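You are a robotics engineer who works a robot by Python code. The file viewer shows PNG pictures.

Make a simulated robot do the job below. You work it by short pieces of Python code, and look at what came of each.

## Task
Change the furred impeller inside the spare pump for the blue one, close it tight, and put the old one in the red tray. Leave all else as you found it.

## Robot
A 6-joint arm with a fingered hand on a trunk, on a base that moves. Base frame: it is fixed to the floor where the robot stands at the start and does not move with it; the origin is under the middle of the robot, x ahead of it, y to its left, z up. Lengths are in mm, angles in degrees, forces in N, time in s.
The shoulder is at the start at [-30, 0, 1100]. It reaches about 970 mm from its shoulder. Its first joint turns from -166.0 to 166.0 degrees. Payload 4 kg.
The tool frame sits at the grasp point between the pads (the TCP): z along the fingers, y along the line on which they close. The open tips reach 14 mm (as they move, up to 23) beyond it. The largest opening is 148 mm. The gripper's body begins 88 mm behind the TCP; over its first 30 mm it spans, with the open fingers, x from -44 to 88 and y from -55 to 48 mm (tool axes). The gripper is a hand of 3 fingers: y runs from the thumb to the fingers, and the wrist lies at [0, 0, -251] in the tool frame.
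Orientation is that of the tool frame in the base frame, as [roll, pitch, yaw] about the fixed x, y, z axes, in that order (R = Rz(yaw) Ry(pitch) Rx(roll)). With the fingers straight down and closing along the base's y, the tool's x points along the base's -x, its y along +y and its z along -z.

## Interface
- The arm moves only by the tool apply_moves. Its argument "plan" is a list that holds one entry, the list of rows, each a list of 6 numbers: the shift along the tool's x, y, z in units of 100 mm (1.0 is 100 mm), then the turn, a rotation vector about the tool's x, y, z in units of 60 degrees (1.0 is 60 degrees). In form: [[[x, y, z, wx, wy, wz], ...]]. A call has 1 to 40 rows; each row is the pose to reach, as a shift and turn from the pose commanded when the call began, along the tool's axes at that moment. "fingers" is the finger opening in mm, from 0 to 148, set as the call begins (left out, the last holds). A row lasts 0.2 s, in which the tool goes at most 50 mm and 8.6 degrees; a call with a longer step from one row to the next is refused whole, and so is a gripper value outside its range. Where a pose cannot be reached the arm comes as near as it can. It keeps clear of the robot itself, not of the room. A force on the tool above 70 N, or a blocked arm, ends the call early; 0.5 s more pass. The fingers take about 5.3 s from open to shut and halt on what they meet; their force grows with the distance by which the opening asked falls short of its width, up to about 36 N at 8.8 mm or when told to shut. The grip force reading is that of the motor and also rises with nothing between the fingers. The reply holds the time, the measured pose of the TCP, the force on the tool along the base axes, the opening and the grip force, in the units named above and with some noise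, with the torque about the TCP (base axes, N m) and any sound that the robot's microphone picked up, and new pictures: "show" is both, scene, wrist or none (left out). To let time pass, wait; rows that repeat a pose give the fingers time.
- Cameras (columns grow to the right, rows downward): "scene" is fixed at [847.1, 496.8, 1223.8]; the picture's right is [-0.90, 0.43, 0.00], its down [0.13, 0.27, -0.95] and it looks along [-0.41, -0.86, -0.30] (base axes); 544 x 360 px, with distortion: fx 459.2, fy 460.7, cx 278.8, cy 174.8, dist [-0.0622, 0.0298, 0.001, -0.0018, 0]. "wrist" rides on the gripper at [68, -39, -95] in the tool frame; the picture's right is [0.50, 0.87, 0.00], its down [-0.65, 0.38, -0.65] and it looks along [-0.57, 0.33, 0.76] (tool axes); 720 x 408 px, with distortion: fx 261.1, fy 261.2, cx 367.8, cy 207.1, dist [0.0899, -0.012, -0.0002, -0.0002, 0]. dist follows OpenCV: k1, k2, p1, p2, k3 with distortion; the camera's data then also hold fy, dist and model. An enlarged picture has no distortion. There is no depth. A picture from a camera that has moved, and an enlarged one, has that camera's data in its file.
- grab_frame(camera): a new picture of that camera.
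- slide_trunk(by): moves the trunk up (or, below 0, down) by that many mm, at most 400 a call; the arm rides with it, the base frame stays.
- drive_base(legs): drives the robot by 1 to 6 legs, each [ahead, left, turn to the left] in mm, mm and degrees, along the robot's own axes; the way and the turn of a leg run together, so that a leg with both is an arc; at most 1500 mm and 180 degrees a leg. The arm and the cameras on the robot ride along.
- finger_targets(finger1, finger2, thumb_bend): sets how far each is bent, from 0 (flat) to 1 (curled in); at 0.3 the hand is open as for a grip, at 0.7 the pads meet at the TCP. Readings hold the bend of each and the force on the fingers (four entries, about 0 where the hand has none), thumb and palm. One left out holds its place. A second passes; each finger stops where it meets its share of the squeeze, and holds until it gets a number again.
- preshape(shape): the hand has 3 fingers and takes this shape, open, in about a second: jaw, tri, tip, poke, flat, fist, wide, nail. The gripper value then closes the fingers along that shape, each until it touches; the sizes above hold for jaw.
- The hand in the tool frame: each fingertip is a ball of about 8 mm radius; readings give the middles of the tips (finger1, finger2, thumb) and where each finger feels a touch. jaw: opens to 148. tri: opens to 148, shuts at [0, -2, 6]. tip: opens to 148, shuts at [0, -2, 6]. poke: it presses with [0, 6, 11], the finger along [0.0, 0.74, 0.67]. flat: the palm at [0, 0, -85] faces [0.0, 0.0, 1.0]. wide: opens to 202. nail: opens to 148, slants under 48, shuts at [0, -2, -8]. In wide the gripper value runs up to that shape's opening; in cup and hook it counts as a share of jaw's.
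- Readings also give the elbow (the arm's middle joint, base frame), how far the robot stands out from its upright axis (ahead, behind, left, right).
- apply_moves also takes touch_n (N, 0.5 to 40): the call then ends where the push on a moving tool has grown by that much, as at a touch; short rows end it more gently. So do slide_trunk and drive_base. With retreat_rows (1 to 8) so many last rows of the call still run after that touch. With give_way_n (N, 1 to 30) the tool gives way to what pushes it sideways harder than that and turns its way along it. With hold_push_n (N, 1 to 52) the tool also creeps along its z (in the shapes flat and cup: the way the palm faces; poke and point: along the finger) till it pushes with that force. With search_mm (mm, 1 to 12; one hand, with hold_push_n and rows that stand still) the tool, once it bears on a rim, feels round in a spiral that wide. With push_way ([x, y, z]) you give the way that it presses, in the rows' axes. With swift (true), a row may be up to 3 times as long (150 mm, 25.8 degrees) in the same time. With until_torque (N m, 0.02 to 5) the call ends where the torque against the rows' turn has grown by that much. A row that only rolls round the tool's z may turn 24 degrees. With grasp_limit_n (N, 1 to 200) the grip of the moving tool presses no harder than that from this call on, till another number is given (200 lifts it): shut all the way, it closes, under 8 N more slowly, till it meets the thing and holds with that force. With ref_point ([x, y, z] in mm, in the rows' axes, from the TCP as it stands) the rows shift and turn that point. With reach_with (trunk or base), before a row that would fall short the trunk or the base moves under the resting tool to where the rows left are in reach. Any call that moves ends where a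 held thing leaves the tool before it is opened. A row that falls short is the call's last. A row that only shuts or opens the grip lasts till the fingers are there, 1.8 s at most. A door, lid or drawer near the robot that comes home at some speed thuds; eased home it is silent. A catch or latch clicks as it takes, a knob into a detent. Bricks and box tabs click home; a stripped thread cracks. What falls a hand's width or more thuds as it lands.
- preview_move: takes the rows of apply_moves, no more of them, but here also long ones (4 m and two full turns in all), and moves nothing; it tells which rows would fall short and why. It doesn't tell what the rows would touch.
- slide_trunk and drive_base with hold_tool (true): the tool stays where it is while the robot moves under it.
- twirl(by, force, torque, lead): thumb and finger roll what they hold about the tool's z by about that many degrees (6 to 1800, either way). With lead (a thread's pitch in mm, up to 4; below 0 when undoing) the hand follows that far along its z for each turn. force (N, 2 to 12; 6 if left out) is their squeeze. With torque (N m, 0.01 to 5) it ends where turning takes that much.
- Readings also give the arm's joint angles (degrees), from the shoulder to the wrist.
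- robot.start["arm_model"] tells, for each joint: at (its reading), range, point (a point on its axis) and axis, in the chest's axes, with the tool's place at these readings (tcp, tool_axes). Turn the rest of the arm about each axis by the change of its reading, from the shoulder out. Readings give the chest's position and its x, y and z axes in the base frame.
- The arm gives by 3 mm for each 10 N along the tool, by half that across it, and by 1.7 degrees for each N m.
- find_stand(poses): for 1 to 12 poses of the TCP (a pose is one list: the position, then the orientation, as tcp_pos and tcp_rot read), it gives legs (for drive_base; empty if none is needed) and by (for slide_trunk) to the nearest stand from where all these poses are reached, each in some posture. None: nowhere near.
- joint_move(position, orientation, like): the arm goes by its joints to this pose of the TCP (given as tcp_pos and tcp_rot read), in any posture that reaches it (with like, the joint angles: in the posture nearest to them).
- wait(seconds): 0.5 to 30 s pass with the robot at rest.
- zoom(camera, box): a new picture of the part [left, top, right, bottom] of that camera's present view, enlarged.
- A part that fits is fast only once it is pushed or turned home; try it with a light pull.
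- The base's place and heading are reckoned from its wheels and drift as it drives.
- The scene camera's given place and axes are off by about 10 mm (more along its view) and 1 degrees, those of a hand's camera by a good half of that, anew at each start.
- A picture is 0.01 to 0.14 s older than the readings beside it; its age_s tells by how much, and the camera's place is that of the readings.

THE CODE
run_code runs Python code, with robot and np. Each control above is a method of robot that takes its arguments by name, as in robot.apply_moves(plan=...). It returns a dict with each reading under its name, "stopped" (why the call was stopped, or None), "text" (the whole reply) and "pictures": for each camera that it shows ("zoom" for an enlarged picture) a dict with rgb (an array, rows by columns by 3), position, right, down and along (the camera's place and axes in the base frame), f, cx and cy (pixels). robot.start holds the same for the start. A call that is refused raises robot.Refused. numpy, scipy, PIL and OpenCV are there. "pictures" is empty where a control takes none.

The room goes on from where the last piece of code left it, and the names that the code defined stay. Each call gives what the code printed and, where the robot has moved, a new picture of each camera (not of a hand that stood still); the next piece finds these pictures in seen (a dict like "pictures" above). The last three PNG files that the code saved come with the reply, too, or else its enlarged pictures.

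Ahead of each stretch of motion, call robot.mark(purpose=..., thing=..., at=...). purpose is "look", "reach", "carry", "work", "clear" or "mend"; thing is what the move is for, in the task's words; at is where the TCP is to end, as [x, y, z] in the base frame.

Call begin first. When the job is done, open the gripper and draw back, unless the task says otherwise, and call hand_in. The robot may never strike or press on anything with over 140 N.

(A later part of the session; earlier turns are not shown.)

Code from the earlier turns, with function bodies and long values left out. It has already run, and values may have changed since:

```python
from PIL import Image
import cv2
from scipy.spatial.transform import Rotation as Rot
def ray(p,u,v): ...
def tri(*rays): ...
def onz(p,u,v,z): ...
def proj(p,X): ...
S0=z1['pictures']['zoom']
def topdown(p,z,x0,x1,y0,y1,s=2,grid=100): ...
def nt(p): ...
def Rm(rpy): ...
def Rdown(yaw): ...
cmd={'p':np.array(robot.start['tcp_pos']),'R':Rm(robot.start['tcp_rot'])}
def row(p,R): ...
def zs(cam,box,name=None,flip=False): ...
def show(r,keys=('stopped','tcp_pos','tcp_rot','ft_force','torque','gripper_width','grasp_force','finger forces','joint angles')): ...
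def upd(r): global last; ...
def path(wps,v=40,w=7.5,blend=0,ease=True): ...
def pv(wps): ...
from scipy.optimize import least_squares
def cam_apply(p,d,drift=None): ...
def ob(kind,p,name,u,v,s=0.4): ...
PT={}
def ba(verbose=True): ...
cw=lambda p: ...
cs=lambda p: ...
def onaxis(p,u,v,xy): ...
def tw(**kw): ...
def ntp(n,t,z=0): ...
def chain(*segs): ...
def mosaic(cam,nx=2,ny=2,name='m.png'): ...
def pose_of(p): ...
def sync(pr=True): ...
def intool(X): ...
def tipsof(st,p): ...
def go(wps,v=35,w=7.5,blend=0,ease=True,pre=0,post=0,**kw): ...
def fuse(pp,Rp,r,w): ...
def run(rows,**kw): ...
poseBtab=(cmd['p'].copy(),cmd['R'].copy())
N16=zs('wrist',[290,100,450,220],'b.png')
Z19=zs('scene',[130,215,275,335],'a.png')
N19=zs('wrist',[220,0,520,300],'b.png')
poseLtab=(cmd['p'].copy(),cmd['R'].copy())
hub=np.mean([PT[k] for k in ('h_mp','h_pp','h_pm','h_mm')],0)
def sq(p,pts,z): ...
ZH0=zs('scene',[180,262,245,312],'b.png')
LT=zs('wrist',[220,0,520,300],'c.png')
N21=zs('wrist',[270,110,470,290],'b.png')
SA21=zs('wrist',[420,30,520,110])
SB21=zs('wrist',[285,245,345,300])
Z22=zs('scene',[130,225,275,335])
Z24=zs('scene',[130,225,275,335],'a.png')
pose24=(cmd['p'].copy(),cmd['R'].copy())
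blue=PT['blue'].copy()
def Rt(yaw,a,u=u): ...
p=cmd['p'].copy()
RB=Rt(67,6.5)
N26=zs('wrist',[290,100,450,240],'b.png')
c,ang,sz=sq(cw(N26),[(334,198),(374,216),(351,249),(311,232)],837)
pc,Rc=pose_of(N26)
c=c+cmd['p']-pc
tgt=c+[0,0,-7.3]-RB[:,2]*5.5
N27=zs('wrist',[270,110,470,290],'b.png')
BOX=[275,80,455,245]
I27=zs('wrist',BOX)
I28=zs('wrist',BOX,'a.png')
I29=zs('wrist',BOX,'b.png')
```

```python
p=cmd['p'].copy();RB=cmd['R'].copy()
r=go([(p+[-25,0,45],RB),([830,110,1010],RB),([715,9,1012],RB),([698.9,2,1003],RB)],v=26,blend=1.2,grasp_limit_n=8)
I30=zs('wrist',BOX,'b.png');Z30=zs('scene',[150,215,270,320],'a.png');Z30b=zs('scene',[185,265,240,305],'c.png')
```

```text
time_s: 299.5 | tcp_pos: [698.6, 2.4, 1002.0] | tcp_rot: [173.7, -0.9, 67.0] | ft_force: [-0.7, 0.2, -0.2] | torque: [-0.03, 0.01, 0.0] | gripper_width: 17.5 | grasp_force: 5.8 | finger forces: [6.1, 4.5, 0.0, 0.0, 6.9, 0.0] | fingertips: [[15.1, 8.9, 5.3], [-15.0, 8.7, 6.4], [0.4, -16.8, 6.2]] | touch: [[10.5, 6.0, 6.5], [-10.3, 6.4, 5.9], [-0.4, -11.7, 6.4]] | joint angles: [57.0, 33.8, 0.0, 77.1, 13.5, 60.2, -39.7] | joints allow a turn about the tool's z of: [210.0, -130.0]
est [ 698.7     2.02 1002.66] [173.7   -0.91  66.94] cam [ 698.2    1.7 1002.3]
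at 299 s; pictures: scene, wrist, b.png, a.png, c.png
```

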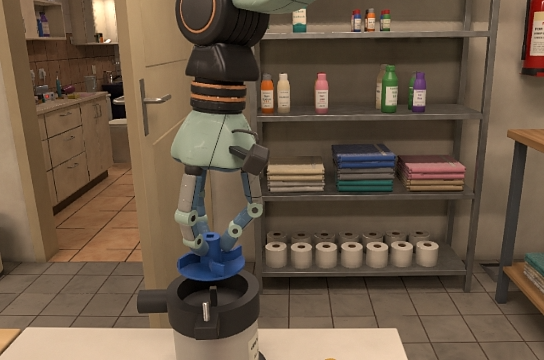

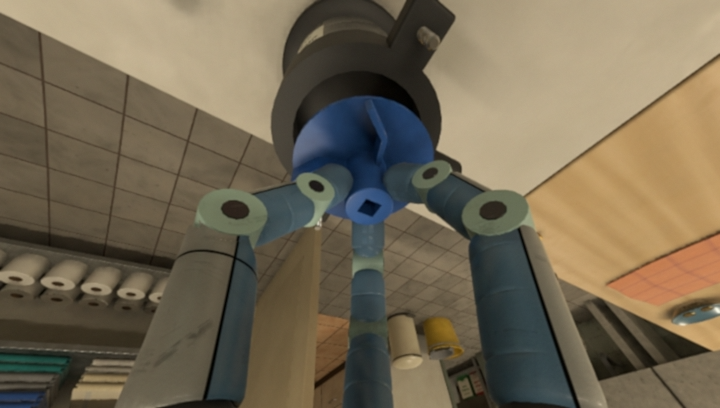

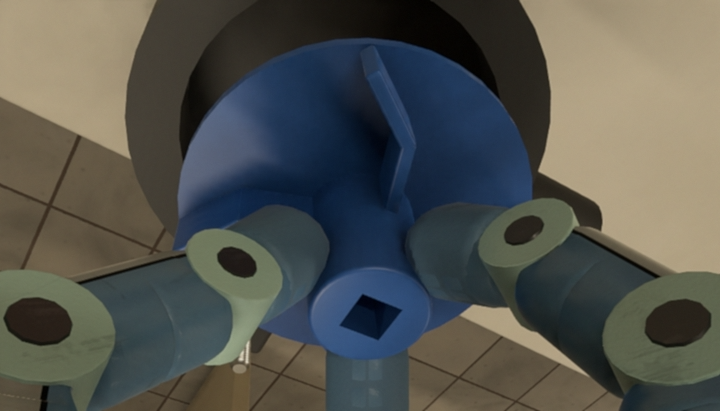

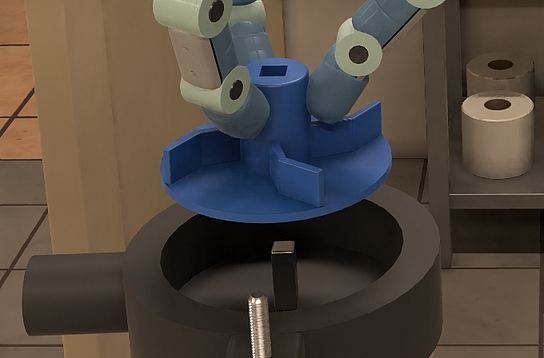

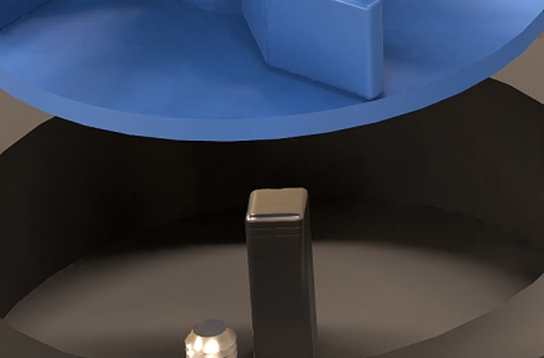

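```python
def circ_res(p,uv,c,n,rad):
    out=[]
    for u_,v_ in uv:
        o,d=ray(p,u_,v_);X=o+d*((c-o)@n)/(d@n);out.append(np.linalg.norm(X-c)-rad)
    return out
def bluemask(im):
    im=im.astype(int);return ((im[...,2]-im[...,0]>14)&(im[...,2]>im[...,1]*1.25)).astype(np.uint8)
def edge_pts(m,cols,top=True):
    out=[]
    for c_ in cols:
        ys=np.nonzero(m[:,c_])[0]
        if len(ys): out.append((c_,ys.min()-0.5 if top else ys.max()+0.5))
    return out
def fit_imp(Wp,wc,wr,Sp,sc,sr,c0):
    Wp=cw(Wp);Sp=cs(Sp)
    def f(x):
        R=Rot.from_rotvec([x[3],x[4],0],degrees=True).as_matrix()@Rot.from_euler('z',x[5],degrees=True).as_matrix()
        K=x[:3]+np.array([[1,1,0],[1,-1,0],[-1,-1,0],[-1,1,0]])*4.42@R.T
        res=[]
        for P,cc in ((Wp,wc),(Sp,sc)):
            for q in cc:
                o,d=ray(P,*q);e=np.cross(K-o,d);res+=list(e[np.argmin(np.linalg.norm(e,axis=1))])
        cb=x[:3]-R[:,2]*x[7]
        return np.r_[res,circ_res(Wp,wr,cb,R[:,2],x[6]),0.6*np.array(circ_res(Sp,sr,cb,R[:,2],x[6]))]
    s=least_squares(f,np.r_[c0,0,0,66,40,36],loss='soft_l1',f_scale=0.3);x=s.x
    R=Rot.from_rotvec([x[3],x[4],0],degrees=True).as_matrix()
    print('top',x[:3],'tilt',x[3:5],'ang',x[5:],'bottom',x[:3]-R[:,2]*x[7],'rms',np.sqrt(np.mean(s.fun**2)));return x
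m=cv2.morphologyEx(bluemask(I30['rgb']),cv2.MORPH_OPEN,np.ones((3,3)));wr=edge_pts(m,range(186,528,15))
m=cv2.morphologyEx(bluemask(Z30['rgb']),cv2.MORPH_OPEN,np.ones((3,3)));sr=edge_pts(m,range(165,390,10),False)
xi=fit_imp(I30,[(363,295),(402,311),(379,340),(339,326)],wr,Z30,[(261,66),(288,65),(286,76),(260,77)],sr,[699,2,1005])
print('shaft top',onaxis(cs(Z30b),277,202,hub),sq(cs(Z30b),[(250,189),(308,187),(305,217),(246,218)],940.5))
print('stud A by wrist',onz(cw(seen['wrist']),434,43,959),PT['nutA'],'B',onz(cw(I30),240,368,959),PT['nutB'])
```

```text
top [ 698.71    2.15 1005.29] tilt [ 1.07 -1.24] ang [67.03 39.19 37.53] bottom [699.52   2.85 967.77] rms 0.43476989236440866
shaft top [699.47   2.19 937.79] (array([700.88,   7.06, 940.5 ]), np.float64(66.6), array([8. , 7.7, 8.2, 7.6]))
stud A by wrist [726.27  63.67 959.  ] [727.03  63.64 959.01] B [671.24 -61.09 959.  ] [671.88 -60.47 960.04]
at 299 s; pictures: none, as the robot has not moved
```

```python
def sq_corners(p,guess):
    g=cv2.cvtColor(p['rgb'],cv2.COLOR_RGB2GRAY)
    c=cv2.cornerSubPix(g,np.array(guess,np.float32).reshape(-1,1,2),(4,4),(-1,-1),(3,40,0.01))
    return [tuple(x) for x in c[:,0]]
def fit_w(Wp,wc,wr,c0,rad=None,h=None,tilt=True):
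    Wp=cw(Wp)
    def f(x):
        R=Rot.from_rotvec([x[3],x[4],0],degrees=True).as_matrix()@Rot.from_euler('z',x[5],degrees=True).as_matrix()
        K=x[:3]+np.array([[1,1,0],[1,-1,0],[-1,-1,0],[-1,1,0]])*4.4@R.T
        res=[]
        for q in wc:
            o,d=ray(Wp,*q);e=np.cross(K-o,d);res+=list(e[np.argmin(np.linalg.norm(e,axis=1))])
        cb=x[:3]-R[:,2]*x[7]
        pr=[(x[2]-c0[2])*2]+([(x[6]-rad)*10,(x[7]-h)*10] if rad else [x[3]*10,x[4]*10])
        return np.r_[res,circ_res(Wp,wr,cb,R[:,2],x[6]),pr]
    s=least_squares(f,np.r_[c0,0,0,66,40,36],loss='soft_l1',f_scale=0.2);x=s.x
    R=Rot.from_rotvec([x[3],x[4],0],degrees=True).as_matrix()
    print('top',x[:3],'tilt',x[3:5],'ang',x[5:],'bottom',x[:3]-R[:,2]*x[7],'rms',np.sqrt(np.mean(s.fun**2)));return x
def wrim(p,cols=range(200,510,12)): return edge_pts(cv2.morphologyEx(bluemask(p['rgb']),cv2.MORPH_OPEN,np.ones((3,3))),cols)
g27=proj(I27,[onz(N27,*q,837) for q in [(350,197),(385,212),(363,239),(328,225)]])
x27=fit_w(I27,sq_corners(I27,g27),wrim(I27),[1053,305,836.5])
g=[(363,295),(402,311),(379,340),(339,326)]
for I in (I28,I29,I30):
    pc,_=pose_of(I);fit_w(I,sq_corners(I,g),wrim(I),pc+[0,0,3],x27[6],x27[7])
im=Z30['rgb'].copy()
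for q in sr: cv2.circle(im,(int(q[0]),int(q[1])),1,(255,0,0),-1)
Image.fromarray(im).save('a.png')
```

```text
top [1051.62  305.04  836.5 ] tilt [ 0. -0.] ang [65.61 39.94 34.81] bottom [1051.62  305.04  801.69] rms 0.09012789624607545
top [1052.51  303.69  836.81] tilt [-0.37 -0.31] ang [65.04 39.94 34.81] bottom [1052.7   303.47  802.  ] rms 0.07997955607215697
top [1053.34  304.28  851.16] tilt [-0.57 -0.8 ] ang [65.37 39.94 34.81] bottom [1053.82  303.94  816.36] rms 0.1391150021988471
top [ 698.36    2.45 1005.32] tilt [ 0.61 -1.58] ang [65.81 39.94 34.81] bottom [699.32   2.82 970.52] rms 0.648990455024439
at 299 s; pictures: a.png
```

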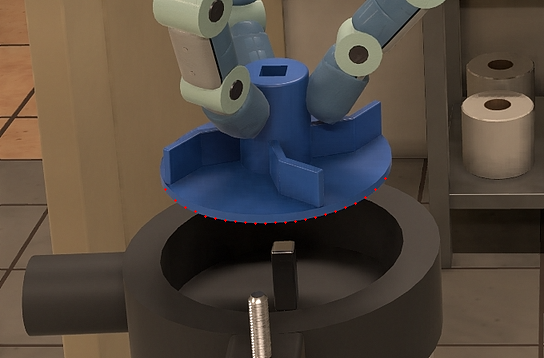

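```python
def adjust(pivot,rv,shift):
    Q=Rot.from_rotvec(rv,degrees=True).as_matrix();pivot=np.array(pivot,float)
    return (pivot+Q@(cmd['p']-pivot)+np.array(shift),Q@cmd['R'])
r=go([adjust([699.4,2.8,969.5],[-0.7,1.3,0.3],[-0.3,-0.7,-28])],v=10,grasp_limit_n=8)
I31=zs('wrist',BOX,'b.png');Z31=zs('scene',[130,225,275,335]);Z31b=zs('scene',[165,240,260,310],'c.png');W31=robot.grab_frame(camera='wrist')['pictures']['wrist']
Image.fromarray(np.hstack([Z24['rgb'],Z31['rgb']])).save('a.png')
print(pose24[0])
```

```text
time_s: 300.7 | tcp_pos: [699.2, 2.5, 974.2] | tcp_rot: [174.3, 0.4, 67.3] | ft_force: [0.5, -0.2, 0.2] | torque: [-0.02, 0.0, 0.01] | gripper_width: 17.5 | grasp_force: 5.5 | finger forces: [6.3, 4.6, 0.0, 0.0, 6.9, 0.0] | fingertips: [[15.1, 8.9, 5.3], [-15.0, 8.7, 6.4], [0.4, -16.8, 6.2]] | touch: [[9.6, 6.2, 5.4], [-9.7, 6.2, 5.6], [0.4, -11.7, 7.1]] | joint angles: [55.9, 35.4, 0.0, 78.8, 12.1, 56.3, -39.2] | joints allow a turn about the tool's z of: [210.0, -130.0]
est [699.15   2.05 974.62] [174.48   0.3   67.27] cam [699.08   2.56 974.88]
[699.55   2.33 982.72]
at 301 s; pictures: scene, wrist, b.png, c.png, a.png
```

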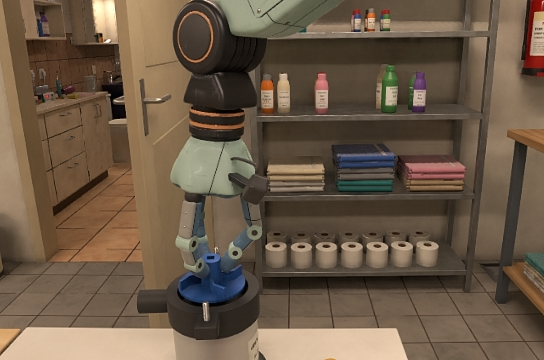

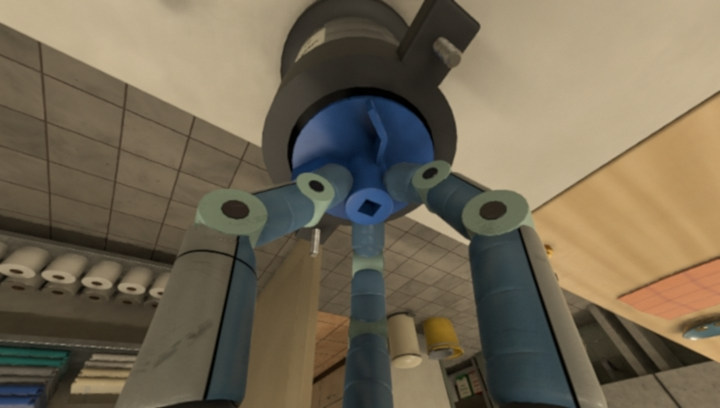

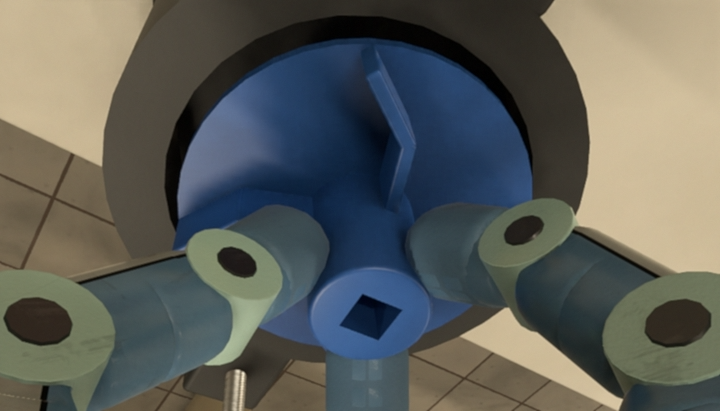

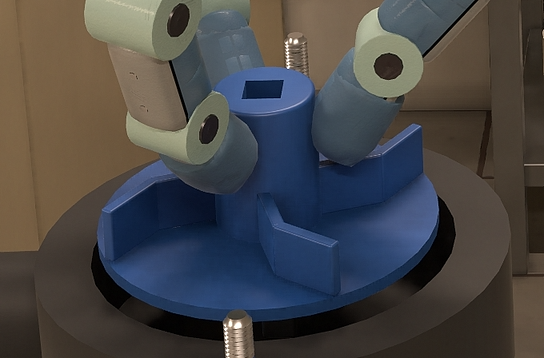

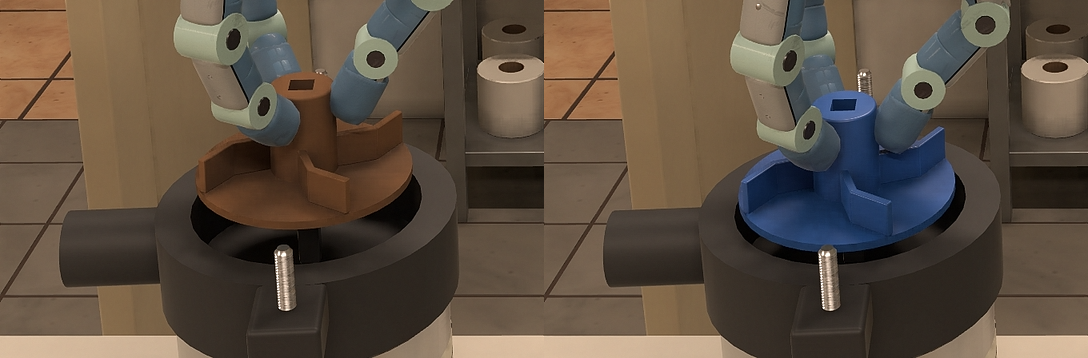

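```python
m=cv2.morphologyEx(bluemask(Z31b['rgb']),cv2.MORPH_OPEN,np.ones((3,3)));sr=edge_pts(m,[c for c in range(104,438,10) if not 215<c<260],False)
xi=fit_imp(I31,sq_corners(I31,g),wrim(I31,range(240,520,12)),Z31b,sq_corners(Z31b,[(246,81),(284,79),(281,98),(242,99)]),sr,[699,2,978])
SA31=zs('wrist',[425,30,475,75],'a.png');SB31=zs('wrist',[300,222,335,262],'b.png')
Image.fromarray(np.hstack([SA21['rgb'],SB21['rgb']])).save('c.png')
print('old on shaft',sq(cw(N21),sq_corners(N21,[(344,198),(381,213),(361,240),(325,225)]),949.9))
```

```text
top [699.99   2.78 977.84] tilt [-1.67  1.24] ang [65.61 40.86 35.34] bottom [699.22   1.75 942.52] rms 0.23216320280867245
old on shaft (array([699.28,   3.38, 949.9 ]), np.float64(66.0), array([8.6, 8.7, 8.7, 8.7]))
at 301 s; pictures: a.png, b.png, c.png
```

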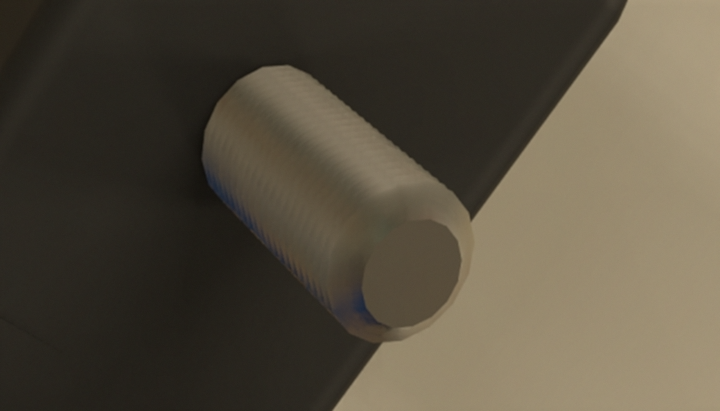

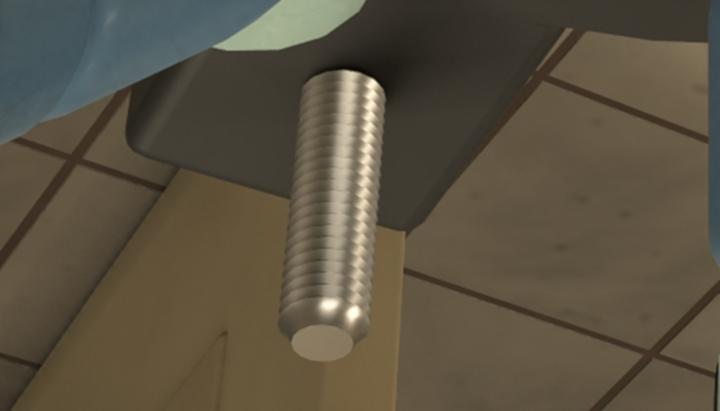

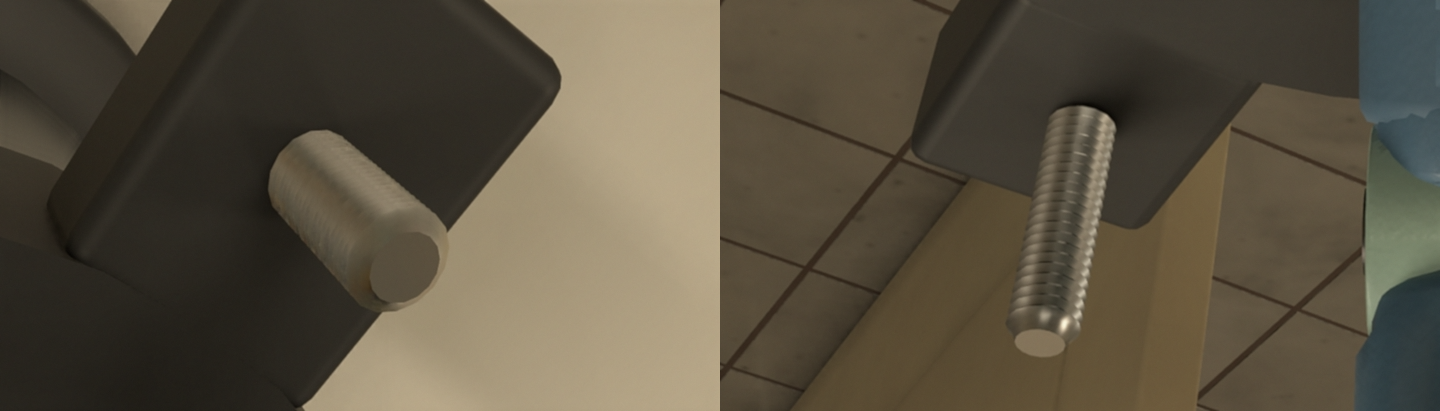

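```python
def studs(pa,a,pb,b,L=136.0):
    pa=cw(pa);pb=cw(pb)
    z=least_squares(lambda z:[np.linalg.norm(onz(pa,*a,z[0])-onz(pb,*b,z[0]))-L],[959.]).x[0]
    A=onz(pa,*a,z);B=onz(pb,*b,z);print('A',A,'B',B,'mid',(A+B)/2,'ang',np.degrees(np.arctan2(*(A-B)[1::-1])));return A,B
studs(SA21,(405,267),SB21,(320,343));studs(SA31,(412,273),SB31,(322,342))
pc,_=pose_of(I31)
for dz in (2.5,3,3.5): fit_w(I31,sq_corners(I31,g),wrim(I31,range(240,520,12)),pc+[0,0,dz],x27[6],x27[7])
for nm,Zp,q,z in (('old seated',Z22,(305,172.5),949.9),('old up',Z24,(301,84.5),984.4),('blue',Z31,(299.5,104.5),977.8)):
    print(nm,onaxis(cs(Zp),*q,hub))
```

```text
A [726.92  65.21 959.52] B [671.94 -59.18 959.52] mid [699.43   3.01 959.52] ang 66.15535183309112
A [726.04  64.8  959.96] B [670.92 -59.53 959.96] mid [698.48   2.64 959.96] ang 66.08712306527455
top [699.41   2.91 977.41] tilt [0.6  0.48] ang [66.18 39.94 34.81] bottom [699.11   3.27 942.6 ] rms 0.09639093327018271
top [699.31   3.32 977.9 ] tilt [-0.07  0.31] ang [66.15 39.94 34.81] bottom [699.13   3.28 943.09] rms 0.08138500753843457
top [699.22   3.75 978.39] tilt [-0.74  0.13] ang [66.12 39.94 34.81] bottom [699.13   3.31 943.58] rms 0.07101503565977799
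old seated [699.64   2.14 950.1 ]
old up [699.1   2.3 985.8]
blue [700.06   2.02 977.88]
at 301 s; pictures: none, as the robot has not moved
```

```python
robot.mark(purpose='work',thing='blue impeller',at=[698.6,1.9,946.6])
p=cmd['p'].copy()
r=go([(p+[-0.6,-0.2,-1.5],None),(p+[-0.6,-0.2,-31],None)],v=1.5,ease=False,touch_n=3,grasp_limit_n=8)
I32=zs('wrist',BOX,'b.png');Z32=zs('scene',[130,225,275,335])
Image.fromarray(np.hstack([Z22['rgb'],Z32['rgb']])).save('a.png')
```

```text
time_s: 305.7 | tcp_pos: [699.7, 1.5, 945.2] | tcp_rot: [174.3, 0.4, 67.3] | ft_force: [-0.6, -0.3, 1.3] | torque: [0.04, -0.01, 0.0] | gripper_width: 17.2 | grasp_force: 7.0 | finger forces: [7.5, 5.0, 0.1, 0.1, 8.0, 0.0] | fingertips: [[15.1, 8.9, 5.3], [-15.0, 8.7, 6.4], [0.4, -16.8, 6.2]] | touch: [[9.8, 5.8, 5.6], [-9.9, 6.6, 5.5], [0.3, -10.8, 7.2]] | joint angles: [55.7, 37.4, 0.0, 80.3, 12.6, 52.9, -39.8] | joints allow a turn about the tool's z of: [210.0, -130.0] | stopped in row 21: the force on the tool changed by as much as was asked; the commanded pose now lies on the row's line, as far along as the tool got
est [698.88   1.55 945.51] [174.29   0.37  67.28] cam [698.05   1.61 945.81]
at 306 s; pictures: scene, wrist, b.png, a.png
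```

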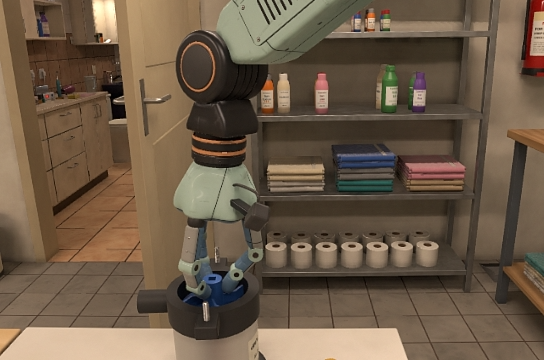

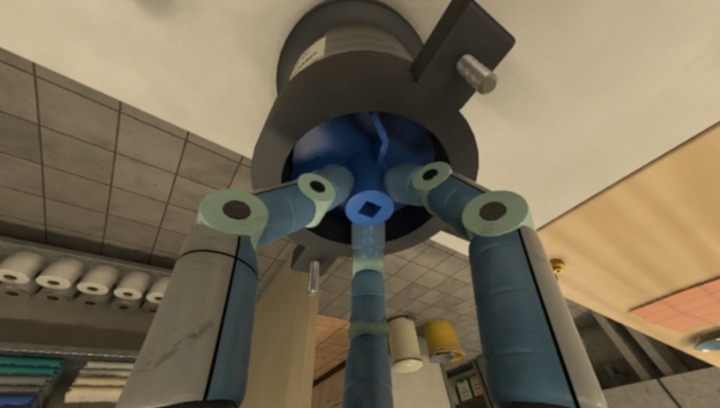

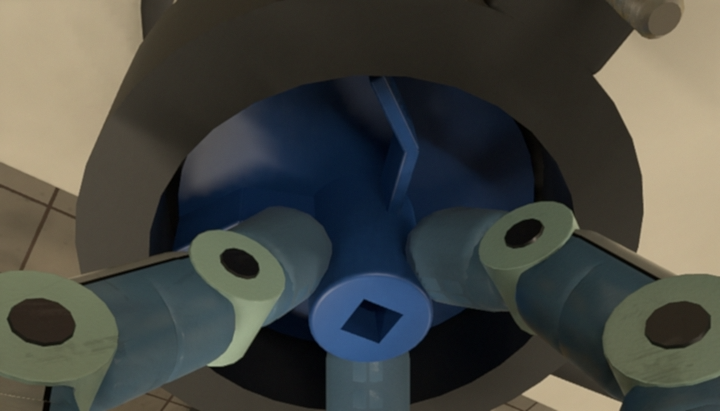

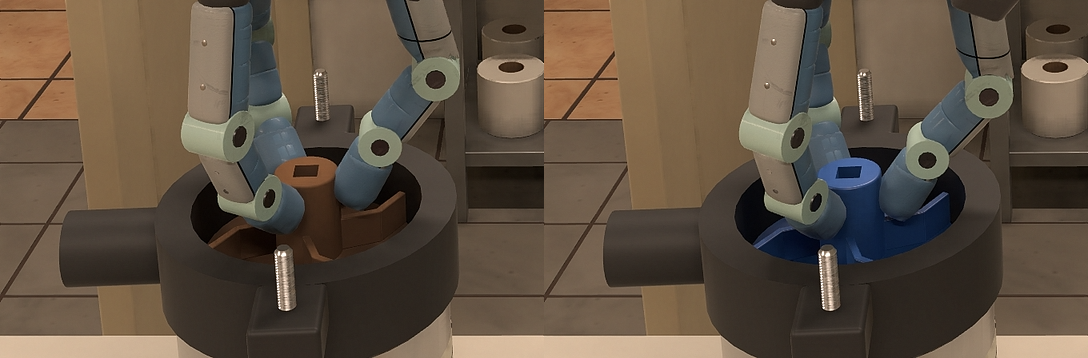

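```python
p=cmd['p'].copy()
robot.mark(purpose='clear',thing='blue impeller',at=list(p+[0,0,36]))
r=go([(p+[0,0,36],None)],v=12,pre=4,fingers=36,ease=False)
pl=onz(cw(LT),360,220,830.5);print('lid',pl,poseLtab[0])
tl=np.r_[(pl[:2]+poseLtab[0][:2])/2,824.3]
robot.mark(purpose='reach',thing='pump cover',at=list(tl))
r=go([(p+[0,0,55],None),([tl[0],tl[1],985],Rdown(67)),(tl+[0,0,28],Rdown(67))],v=30,blend=1.0,fingers=64)
r=go([(tl,Rdown(67))],v=10,touch_n=4)
ZH1=zs('scene',[180,262,245,312]);Image.fromarray(np.hstack([ZH0['rgb'],ZH1['rgb']])).save('a.png');N33=zs('wrist',[220,0,520,300],'b.png')
```

```text
time_s: 308.3 | tcp_pos: [700.4, 2.5, 981.9] | tcp_rot: [174.2, 0.4, 67.3] | ft_force: [-0.3, -0.4, -0.2] | torque: [0.03, -0.02, -0.03] | gripper_width: 35.3 | grasp_force: 0.1 | finger forces: [0.0, 0.1, 0.0, 0.0, 0.1, 0.1] | fingertips: [[23.9, 12.8, 6.6], [-22.7, 13.0, 5.4], [0.6, -26.3, 6.5]] | joint angles: [56.1, 34.8, 0.0, 78.5, 12.0, 57.2, -39.1] | joints allow a turn about the tool's z of: [210.0, -130.0]
est [699.28   1.89 981.77] [174.26   0.39  67.3 ] cam [699.35   2.3  982.42]
lid [620.85 176.98 830.5 ] [619.46 174.25 824.29]
time_s: 311.5 | tcp_pos: [618.1, 176.0, 852.2] | tcp_rot: [-179.8, 0.1, 67.0] | ft_force: [-0.8, 0.2, -0.5] | torque: [0.0, 0.0, -0.01] | gripper_width: 63.2 | grasp_force: 0.2 | finger forces: [0.0, 0.0, 0.1, 0.1, 0.0, 0.1] | fingertips: [[35.3, 20.0, 6.2], [-35.9, 19.5, 5.8], [-0.2, -40.2, 6.0]] | joint angles: [48.0, 27.2, 0.0, 119.4, 13.7, 28.3, -36.9] | joints allow a turn about the tool's z of: [210.0, -130.0]
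est [619.43 175.81 852.28] [-179.93    0.01   66.97] cam [618.6  176.23 852.28]
time_s: 313.1 | tcp_pos: [621.8, 175.3, 825.6] | tcp_rot: [-179.9, 0.1, 67.0] | ft_force: [-0.3, -0.6, -0.5] | torque: [-0.01, 0.0, 0.04] | gripper_width: 63.2 | grasp_force: 0.1 | finger forces: [0.0, 0.1, 0.0, 0.0, 0.0, 0.0] | fingertips: [[35.3, 20.0, 6.2], [-35.9, 19.5, 5.8], [-0.2, -40.2, 6.0]] | joint angles: [47.4, 31.0, 0.0, 119.0, 15.4, 24.8, -38.2] | joints allow a turn about the tool's z of: [210.0, -130.0]
est [620.64 175.69 824.75] [-179.96    0.01   66.96] cam [620.93 176.33 825.27]
at 313 s; pictures: scene, wrist, a.png, b.png
```

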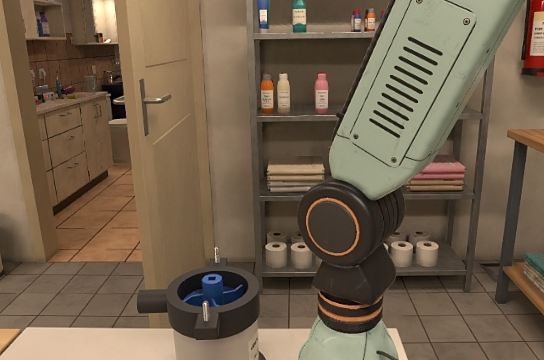

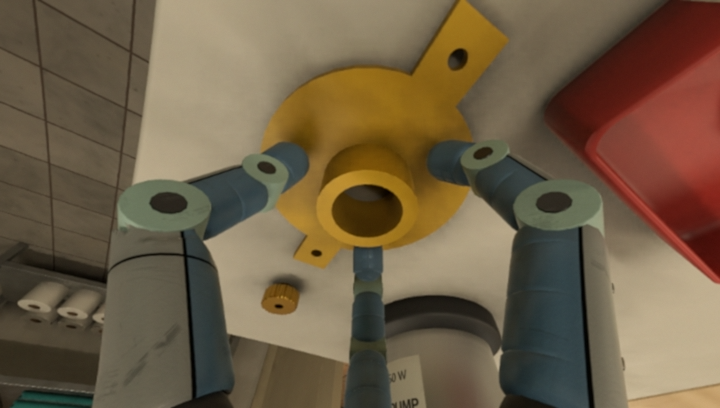

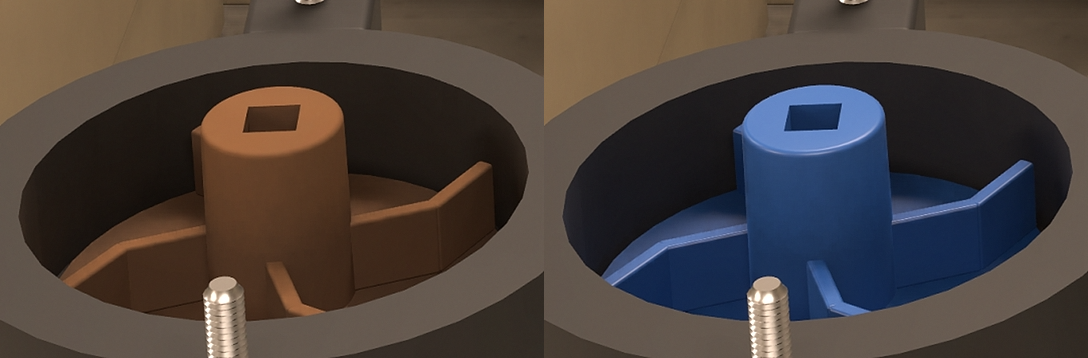

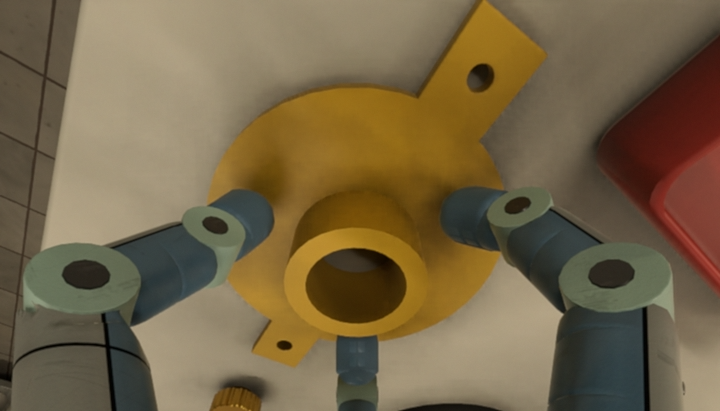

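```python
NBt=zs('wrist',[255,275,305,322])
r=run([[0.]*6]*2,fingers=0,grasp_limit_n=10)
p=cmd['p'].copy();lid_dz=p[2]-800.6
robot.mark(purpose='carry',thing='pump cover',at=[699.3,1.5,961])
r=go([([p[0],p[1],1010],None),([699.3,1.5,1008],None),([699.3,1.5,988],None)],v=22,blend=0.8,grasp_limit_n=10)
Z34=zs('scene',[130,215,275,335],'a.png');N34=zs('wrist',[220,0,520,300],'b.png')
HA=zs('wrist',[395,15,495,95]);HB=zs('wrist',[290,225,350,275]);Image.fromarray(np.hstack([HA['rgb'],HB['rgb']])).save('c.png')
```

```text
time_s: 314.8 | tcp_pos: [621.7, 175.4, 825.5] | tcp_rot: [-179.9, 0.1, 67.0] | ft_force: [0.1, 0.2, -0.6] | mean force: [0.24, 0.0, 0.23] | torque: [-0.05, -0.02, 0.0] | gripper_width: 42.8 | grasp_force: 10.2 | finger forces: [8.9, 8.9, 0.1, 0.1, 8.6, 0.1] | fingertips: [[25.5, 13.5, 6.6], [-26.2, 13.8, 5.7], [0.1, -29.6, 6.5]] | touch: [[19.7, 12.4, 5.6], [-22.4, 10.9, 6.0], [0.3, -23.5, 6.1]] | joint angles: [47.4, 31.0, 0.0, 119.1, 15.4, 24.8, -38.2] | joints allow a turn about the tool's z of: [210.0, -130.0]
est [620.89 175.8  824.99] [-179.93    0.02   66.94] cam [620.84 176.52 825.18]
time_s: 319.3 | tcp_pos: [698.6, 0.9, 985.7] | tcp_rot: [-179.8, 0.1, 67.0] | ft_force: [0.0, 0.4, -1.0] | torque: [0.04, 0.01, -0.02] | gripper_width: 43.7 | grasp_force: 10.3 | finger forces: [9.2, 9.3, 0.0, 0.0, 9.0, 0.0] | fingertips: [[24.9, 15.0, 5.5], [-26.2, 13.8, 5.7], [0.1, -29.6, 6.5]] | touch: [[19.9, 12.4, 6.5], [-22.2, 10.8, 6.4], [1.1, -24.2, 5.5]] | joint angles: [55.1, 38.3, 0.0, 71.1, 7.8, 65.9, -35.0] | joints allow a turn about the tool's z of: [200.0, -130.0]
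est [698.97   1.33 987.23] [-179.88    0.04   66.94] cam [698.36   1.27 986.43]
at 319 s; pictures: scene, wrist, a.png, b.png, c.png
```

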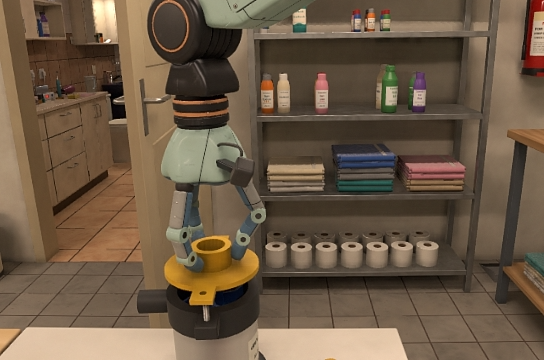

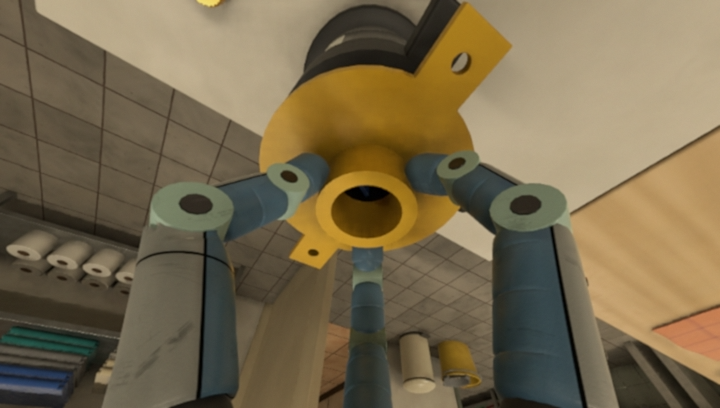

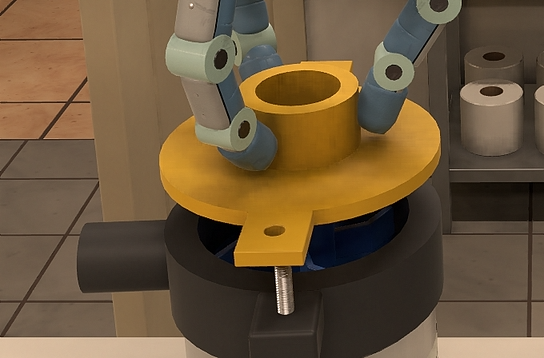

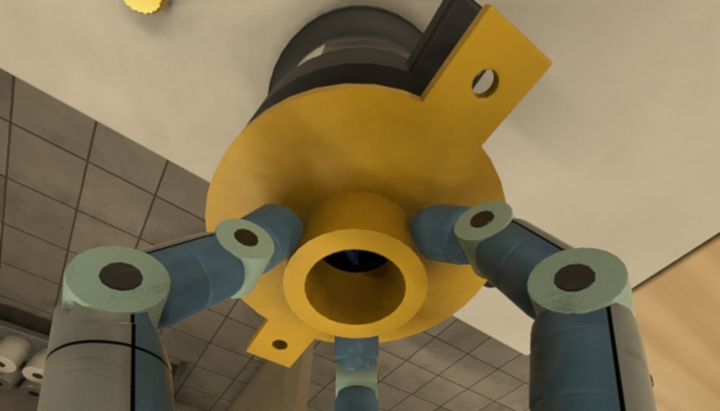

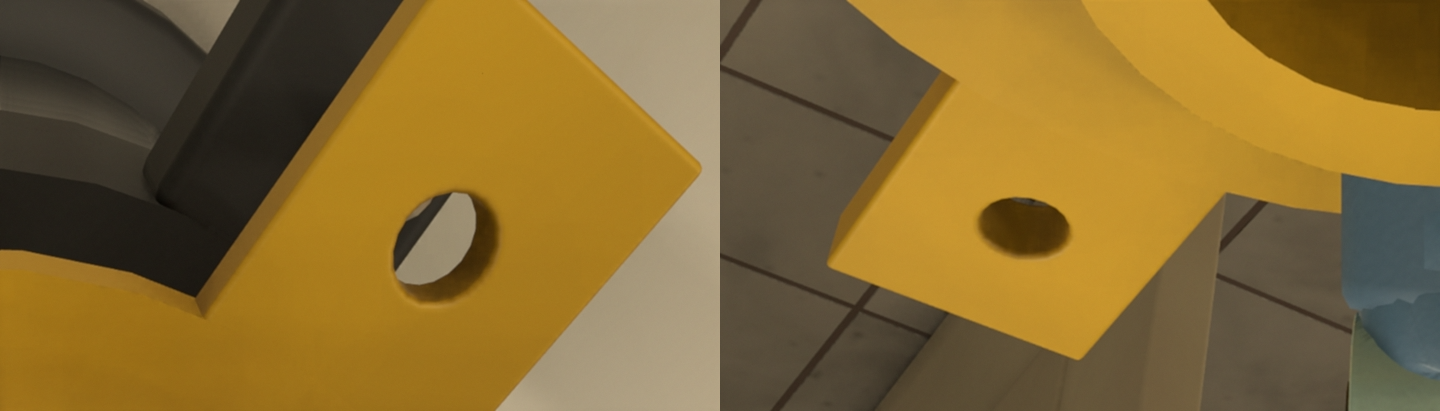

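```python
A,B=studs(HA,(446,248),HB,(304,228))
print(tri(ray(cw(HA),446,248),ray(cs(Z34),274,231)))
print('ref lifted',end=' ');studs(N19,(483,71),N19,(288,345));print(tri(ray(cw(N19),483,71),ray(cs(Z19),276,218.5)))
print('lug corner',onz(cw(HA),160,203,937.8),onz(cw(SA21),72,259,937.8))
print('hole dia',np.linalg.norm(onz(cw(HB),257,228,A[2])-onz(cw(HB),351,228,A[2])))
```

```text
A [727.79  62.64 969.67] B [667.7  -59.36 969.67] mid [697.75   1.64 969.67] ang 63.77787770557569
(array([728.38,  62.33, 968.97]), [0.4, 0.4])
ref lifted A [726.93  63.53 977.28] B [672.39 -61.05 977.28] mid [699.66   1.24 977.28] ang 66.35513009727407
(array([727.89,  63.08, 974.31]), [0.0, 0.0])
lug corner [710.7   57.47 937.8 ] [711.25  57.76 937.8 ]
hole dia 7.80883554036281
at 319 s; pictures: none, as the robot has not moved
```

```python
p1,R1=adjust([697.75,1.64,969],[0,0,2.35],[1.1,0.7,-1.5])
rows=chain(([(p1,R1)],dict(v=1,w=1,ease=False)),([(p1+[0,0,-28],R1)],dict(v=2,ease=False)))
r=run(rows,touch_n=4,grasp_limit_n=10)
Z35=zs('scene',[130,225,275,335],'a.png');N35=zs('wrist',[220,0,520,300],'b.png')
```

```text
time_s: 323.5 | tcp_pos: [701.5, 2.1, 959.3] | tcp_rot: [-179.8, 0.0, 69.2] | ft_force: [-0.3, -0.3, 1.3] | torque: [0.05, -0.03, 0.0] | gripper_width: 43.6 | grasp_force: 10.0 | finger forces: [8.6, 9.4, 0.0, 0.0, 9.3, 0.1] | fingertips: [[25.0, 13.6, 6.1], [-24.8, 14.1, 6.0], [0.1, -29.6, 6.5]] | touch: [[19.1, 13.4, 5.4], [-21.4, 10.8, 5.7], [0.3, -24.6, 4.8]] | joint angles: [54.5, 39.8, 0.0, 72.7, 8.0, 62.8, -37.2] | joints allow a turn about the tool's z of: [210.0, -130.0] | stopped in row 17: the force on the tool changed by as much as was asked; the commanded pose now lies on the row's line, as far along as the tool got
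est [701.17   1.73 960.04] [-179.83    0.03   69.11] cam [700.83   1.36 960.79]
at 324 s; pictures: scene, wrist, a.png, b.png
```

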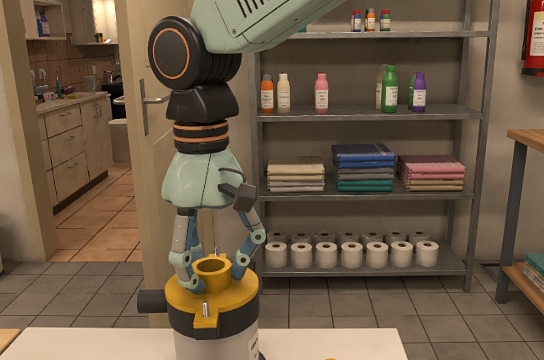

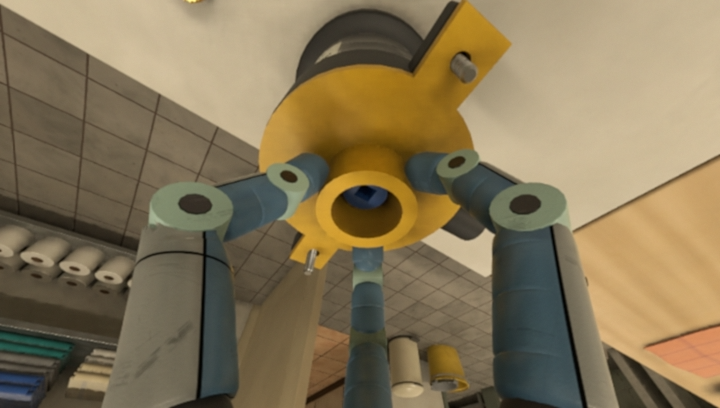

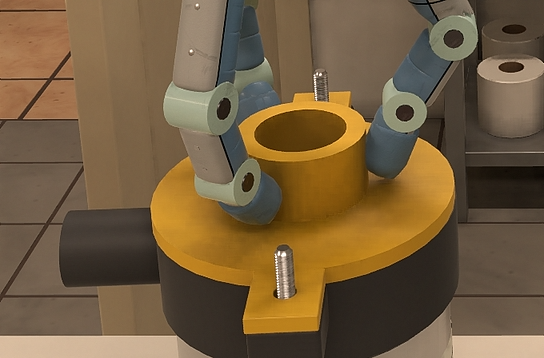

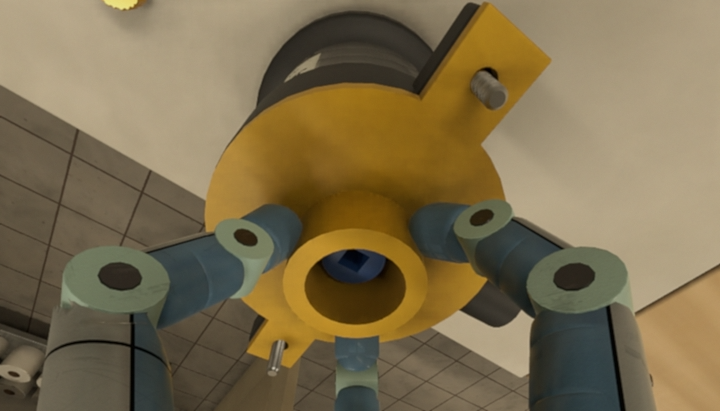

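```python
p=cmd['p'].copy()
robot.mark(purpose='clear',thing='pump cover',at=list(p+[0,0,34]))
r=go([(p+[0,0,34],None)],v=17,pre=4,fingers=60,ease=False)
nb=onz(cw(N16),356,211.5,816.8);print(nb,poseBtab[0])
tb=np.r_[(nb[:2]+poseBtab[0][:2])/2,817.3]
robot.mark(purpose='reach',thing='far nut of the pump cover',at=list(tb))
r=go([(p+[0,0,44],None),([tb[0],tb[1],995],Rdown(110)),(tb+[0,0,80],Rdown(135)),(tb+[0,0,24],Rdown(135))],v=30,blend=0.8,fingers=41)
N36=zs('wrist',[290,120,450,240],'b.png');Z36=zs('scene',[120,225,300,360]);Image.fromarray(np.hstack([S0['rgb'],Z36['rgb']])).save('a.png')
```

```text
time_s: 325.8 | tcp_pos: [699.7, 1.5, 992.5] | tcp_rot: [-179.8, 0.0, 69.2] | ft_force: [-0.3, -0.2, 0.4] | torque: [-0.02, -0.01, -0.02] | gripper_width: 60.1 | grasp_force: 0.1 | finger forces: [0.0, 0.0, 0.1, 0.0, 0.1, 0.0] | fingertips: [[33.8, 19.4, 6.0], [-32.7, 19.2, 6.4], [0.6, -37.8, 6.0]] | joint angles: [54.9, 37.9, 0.0, 70.6, 7.7, 66.7, -37.0] | joints allow a turn about the tool's z of: [210.0, -130.0]
est [700.86   1.57 993.4 ] [-179.84    0.02   69.12] cam [701.08   1.15 992.35]
[566.26  60.02 816.8 ] [566.49  60.37 816.11]
time_s: 329.0 | tcp_pos: [565.0, 60.6, 840.7] | tcp_rot: [179.7, -0.1, 135.1] | ft_force: [-0.3, -0.4, 0.0] | torque: [0.02, -0.03, -0.01] | gripper_width: 41.3 | grasp_force: 0.1 | finger forces: [0.1, 0.0, 0.0, 0.0, 0.0, 0.0] | fingertips: [[23.7, 13.9, 5.4], [-24.0, 13.9, 5.9], [-0.3, -27.7, 5.7]] | joint angles: [61.7, 36.3, 0.0, 106.4, 14.3, 34.2, -118.6] | joints allow a turn about the tool's z of: [290.0, -50.0]
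est [565.9   60.36 841.29] [179.88  -0.03 135.04] cam [565.39  60.62 841.84]
at 329 s; pictures: scene, wrist, b.png, a.png
```

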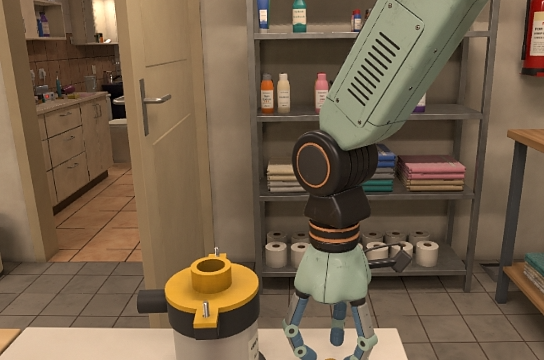

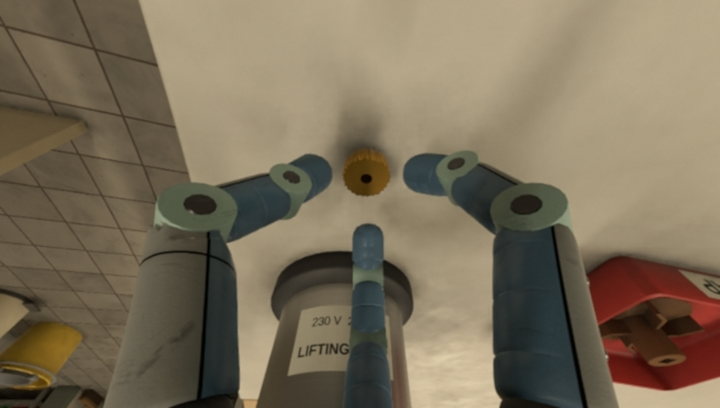

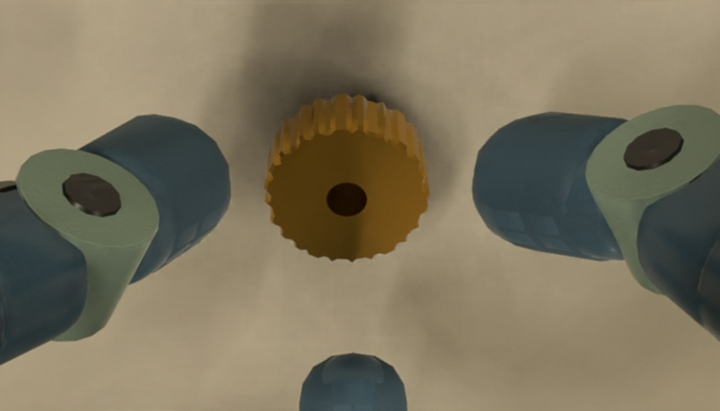

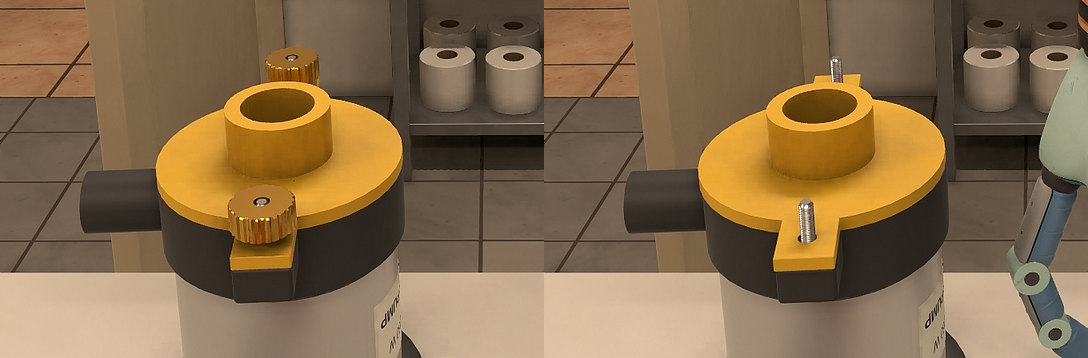

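```python
nb2=onz(cw(N36),347,199,816.8);print(nb2,tri(ray(cw(N36),347,199),ray(cw(N16),356,211.5)))
tb=np.r_[(nb2+cmd['p']-pose_of(N36)[0])[:2],817.2];print(tb)
r=go([(tb+[0,0,12],Rdown(135)),(tb,Rdown(135))],v=8,touch_n=3)
NBOX=[290,140,450,260]
N37=zs('wrist',NBOX,'a.png')
r=run([[0.]*6]*2,fingers=0,grasp_limit_n=6)
N38=zs('wrist',NBOX,'b.png')
```

```text
[566.43  59.36 816.8 ] (array([565.5 ,  59.62, 818.24]), [0.0, 0.0])
[566.94  59.09 817.2 ]
time_s: 330.7 | tcp_pos: [568.4, 59.5, 815.5] | tcp_rot: [179.7, -0.1, 135.1] | ft_force: [-0.5, 0.1, 0.6] | torque: [0.01, 0.0, -0.02] | gripper_width: 41.3 | grasp_force: 0.0 | finger forces: [0.1, 0.0, 0.1, 0.0, 0.0, 0.0] | fingertips: [[23.7, 13.9, 5.4], [-24.0, 13.9, 5.9], [-0.3, -27.7, 5.7]] | joint angles: [61.3, 39.4, 0.0, 105.6, 15.2, 31.8, -119.3] | joints allow a turn about the tool's z of: [290.0, -50.0]
est [567.52  59.08 816.54] [179.89  -0.05 135.03] cam [568.4   58.63 815.58]
time_s: 332.3 | tcp_pos: [568.4, 59.4, 815.7] | tcp_rot: [179.7, -0.1, 135.1] | ft_force: [0.0, 0.9, 0.4] | mean force: [0.09, 0.04, 0.18] | torque: [-0.02, 0.03, -0.01] | gripper_width: 21.5 | grasp_force: 4.2 | finger forces: [3.9, 3.4, 0.0, 0.0, 4.4, 0.0] | fingertips: [[17.1, 10.7, 6.5], [-14.8, 9.3, 6.2], [-0.2, -18.6, 5.8]] | touch: [[12.3, 5.4, 5.7], [-11.0, 5.4, 5.8], [-0.3, -11.9, 5.9]] | joint angles: [61.3, 39.4, 0.0, 105.6, 15.2, 31.8, -119.2] | joints allow a turn about the tool's z of: [290.0, -50.0]
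est [567.85  59.02 816.22] [179.84  -0.07 135.05] cam [568.29  58.47 815.79]
at 332 s; pictures: scene, wrist, a.png, b.png
```

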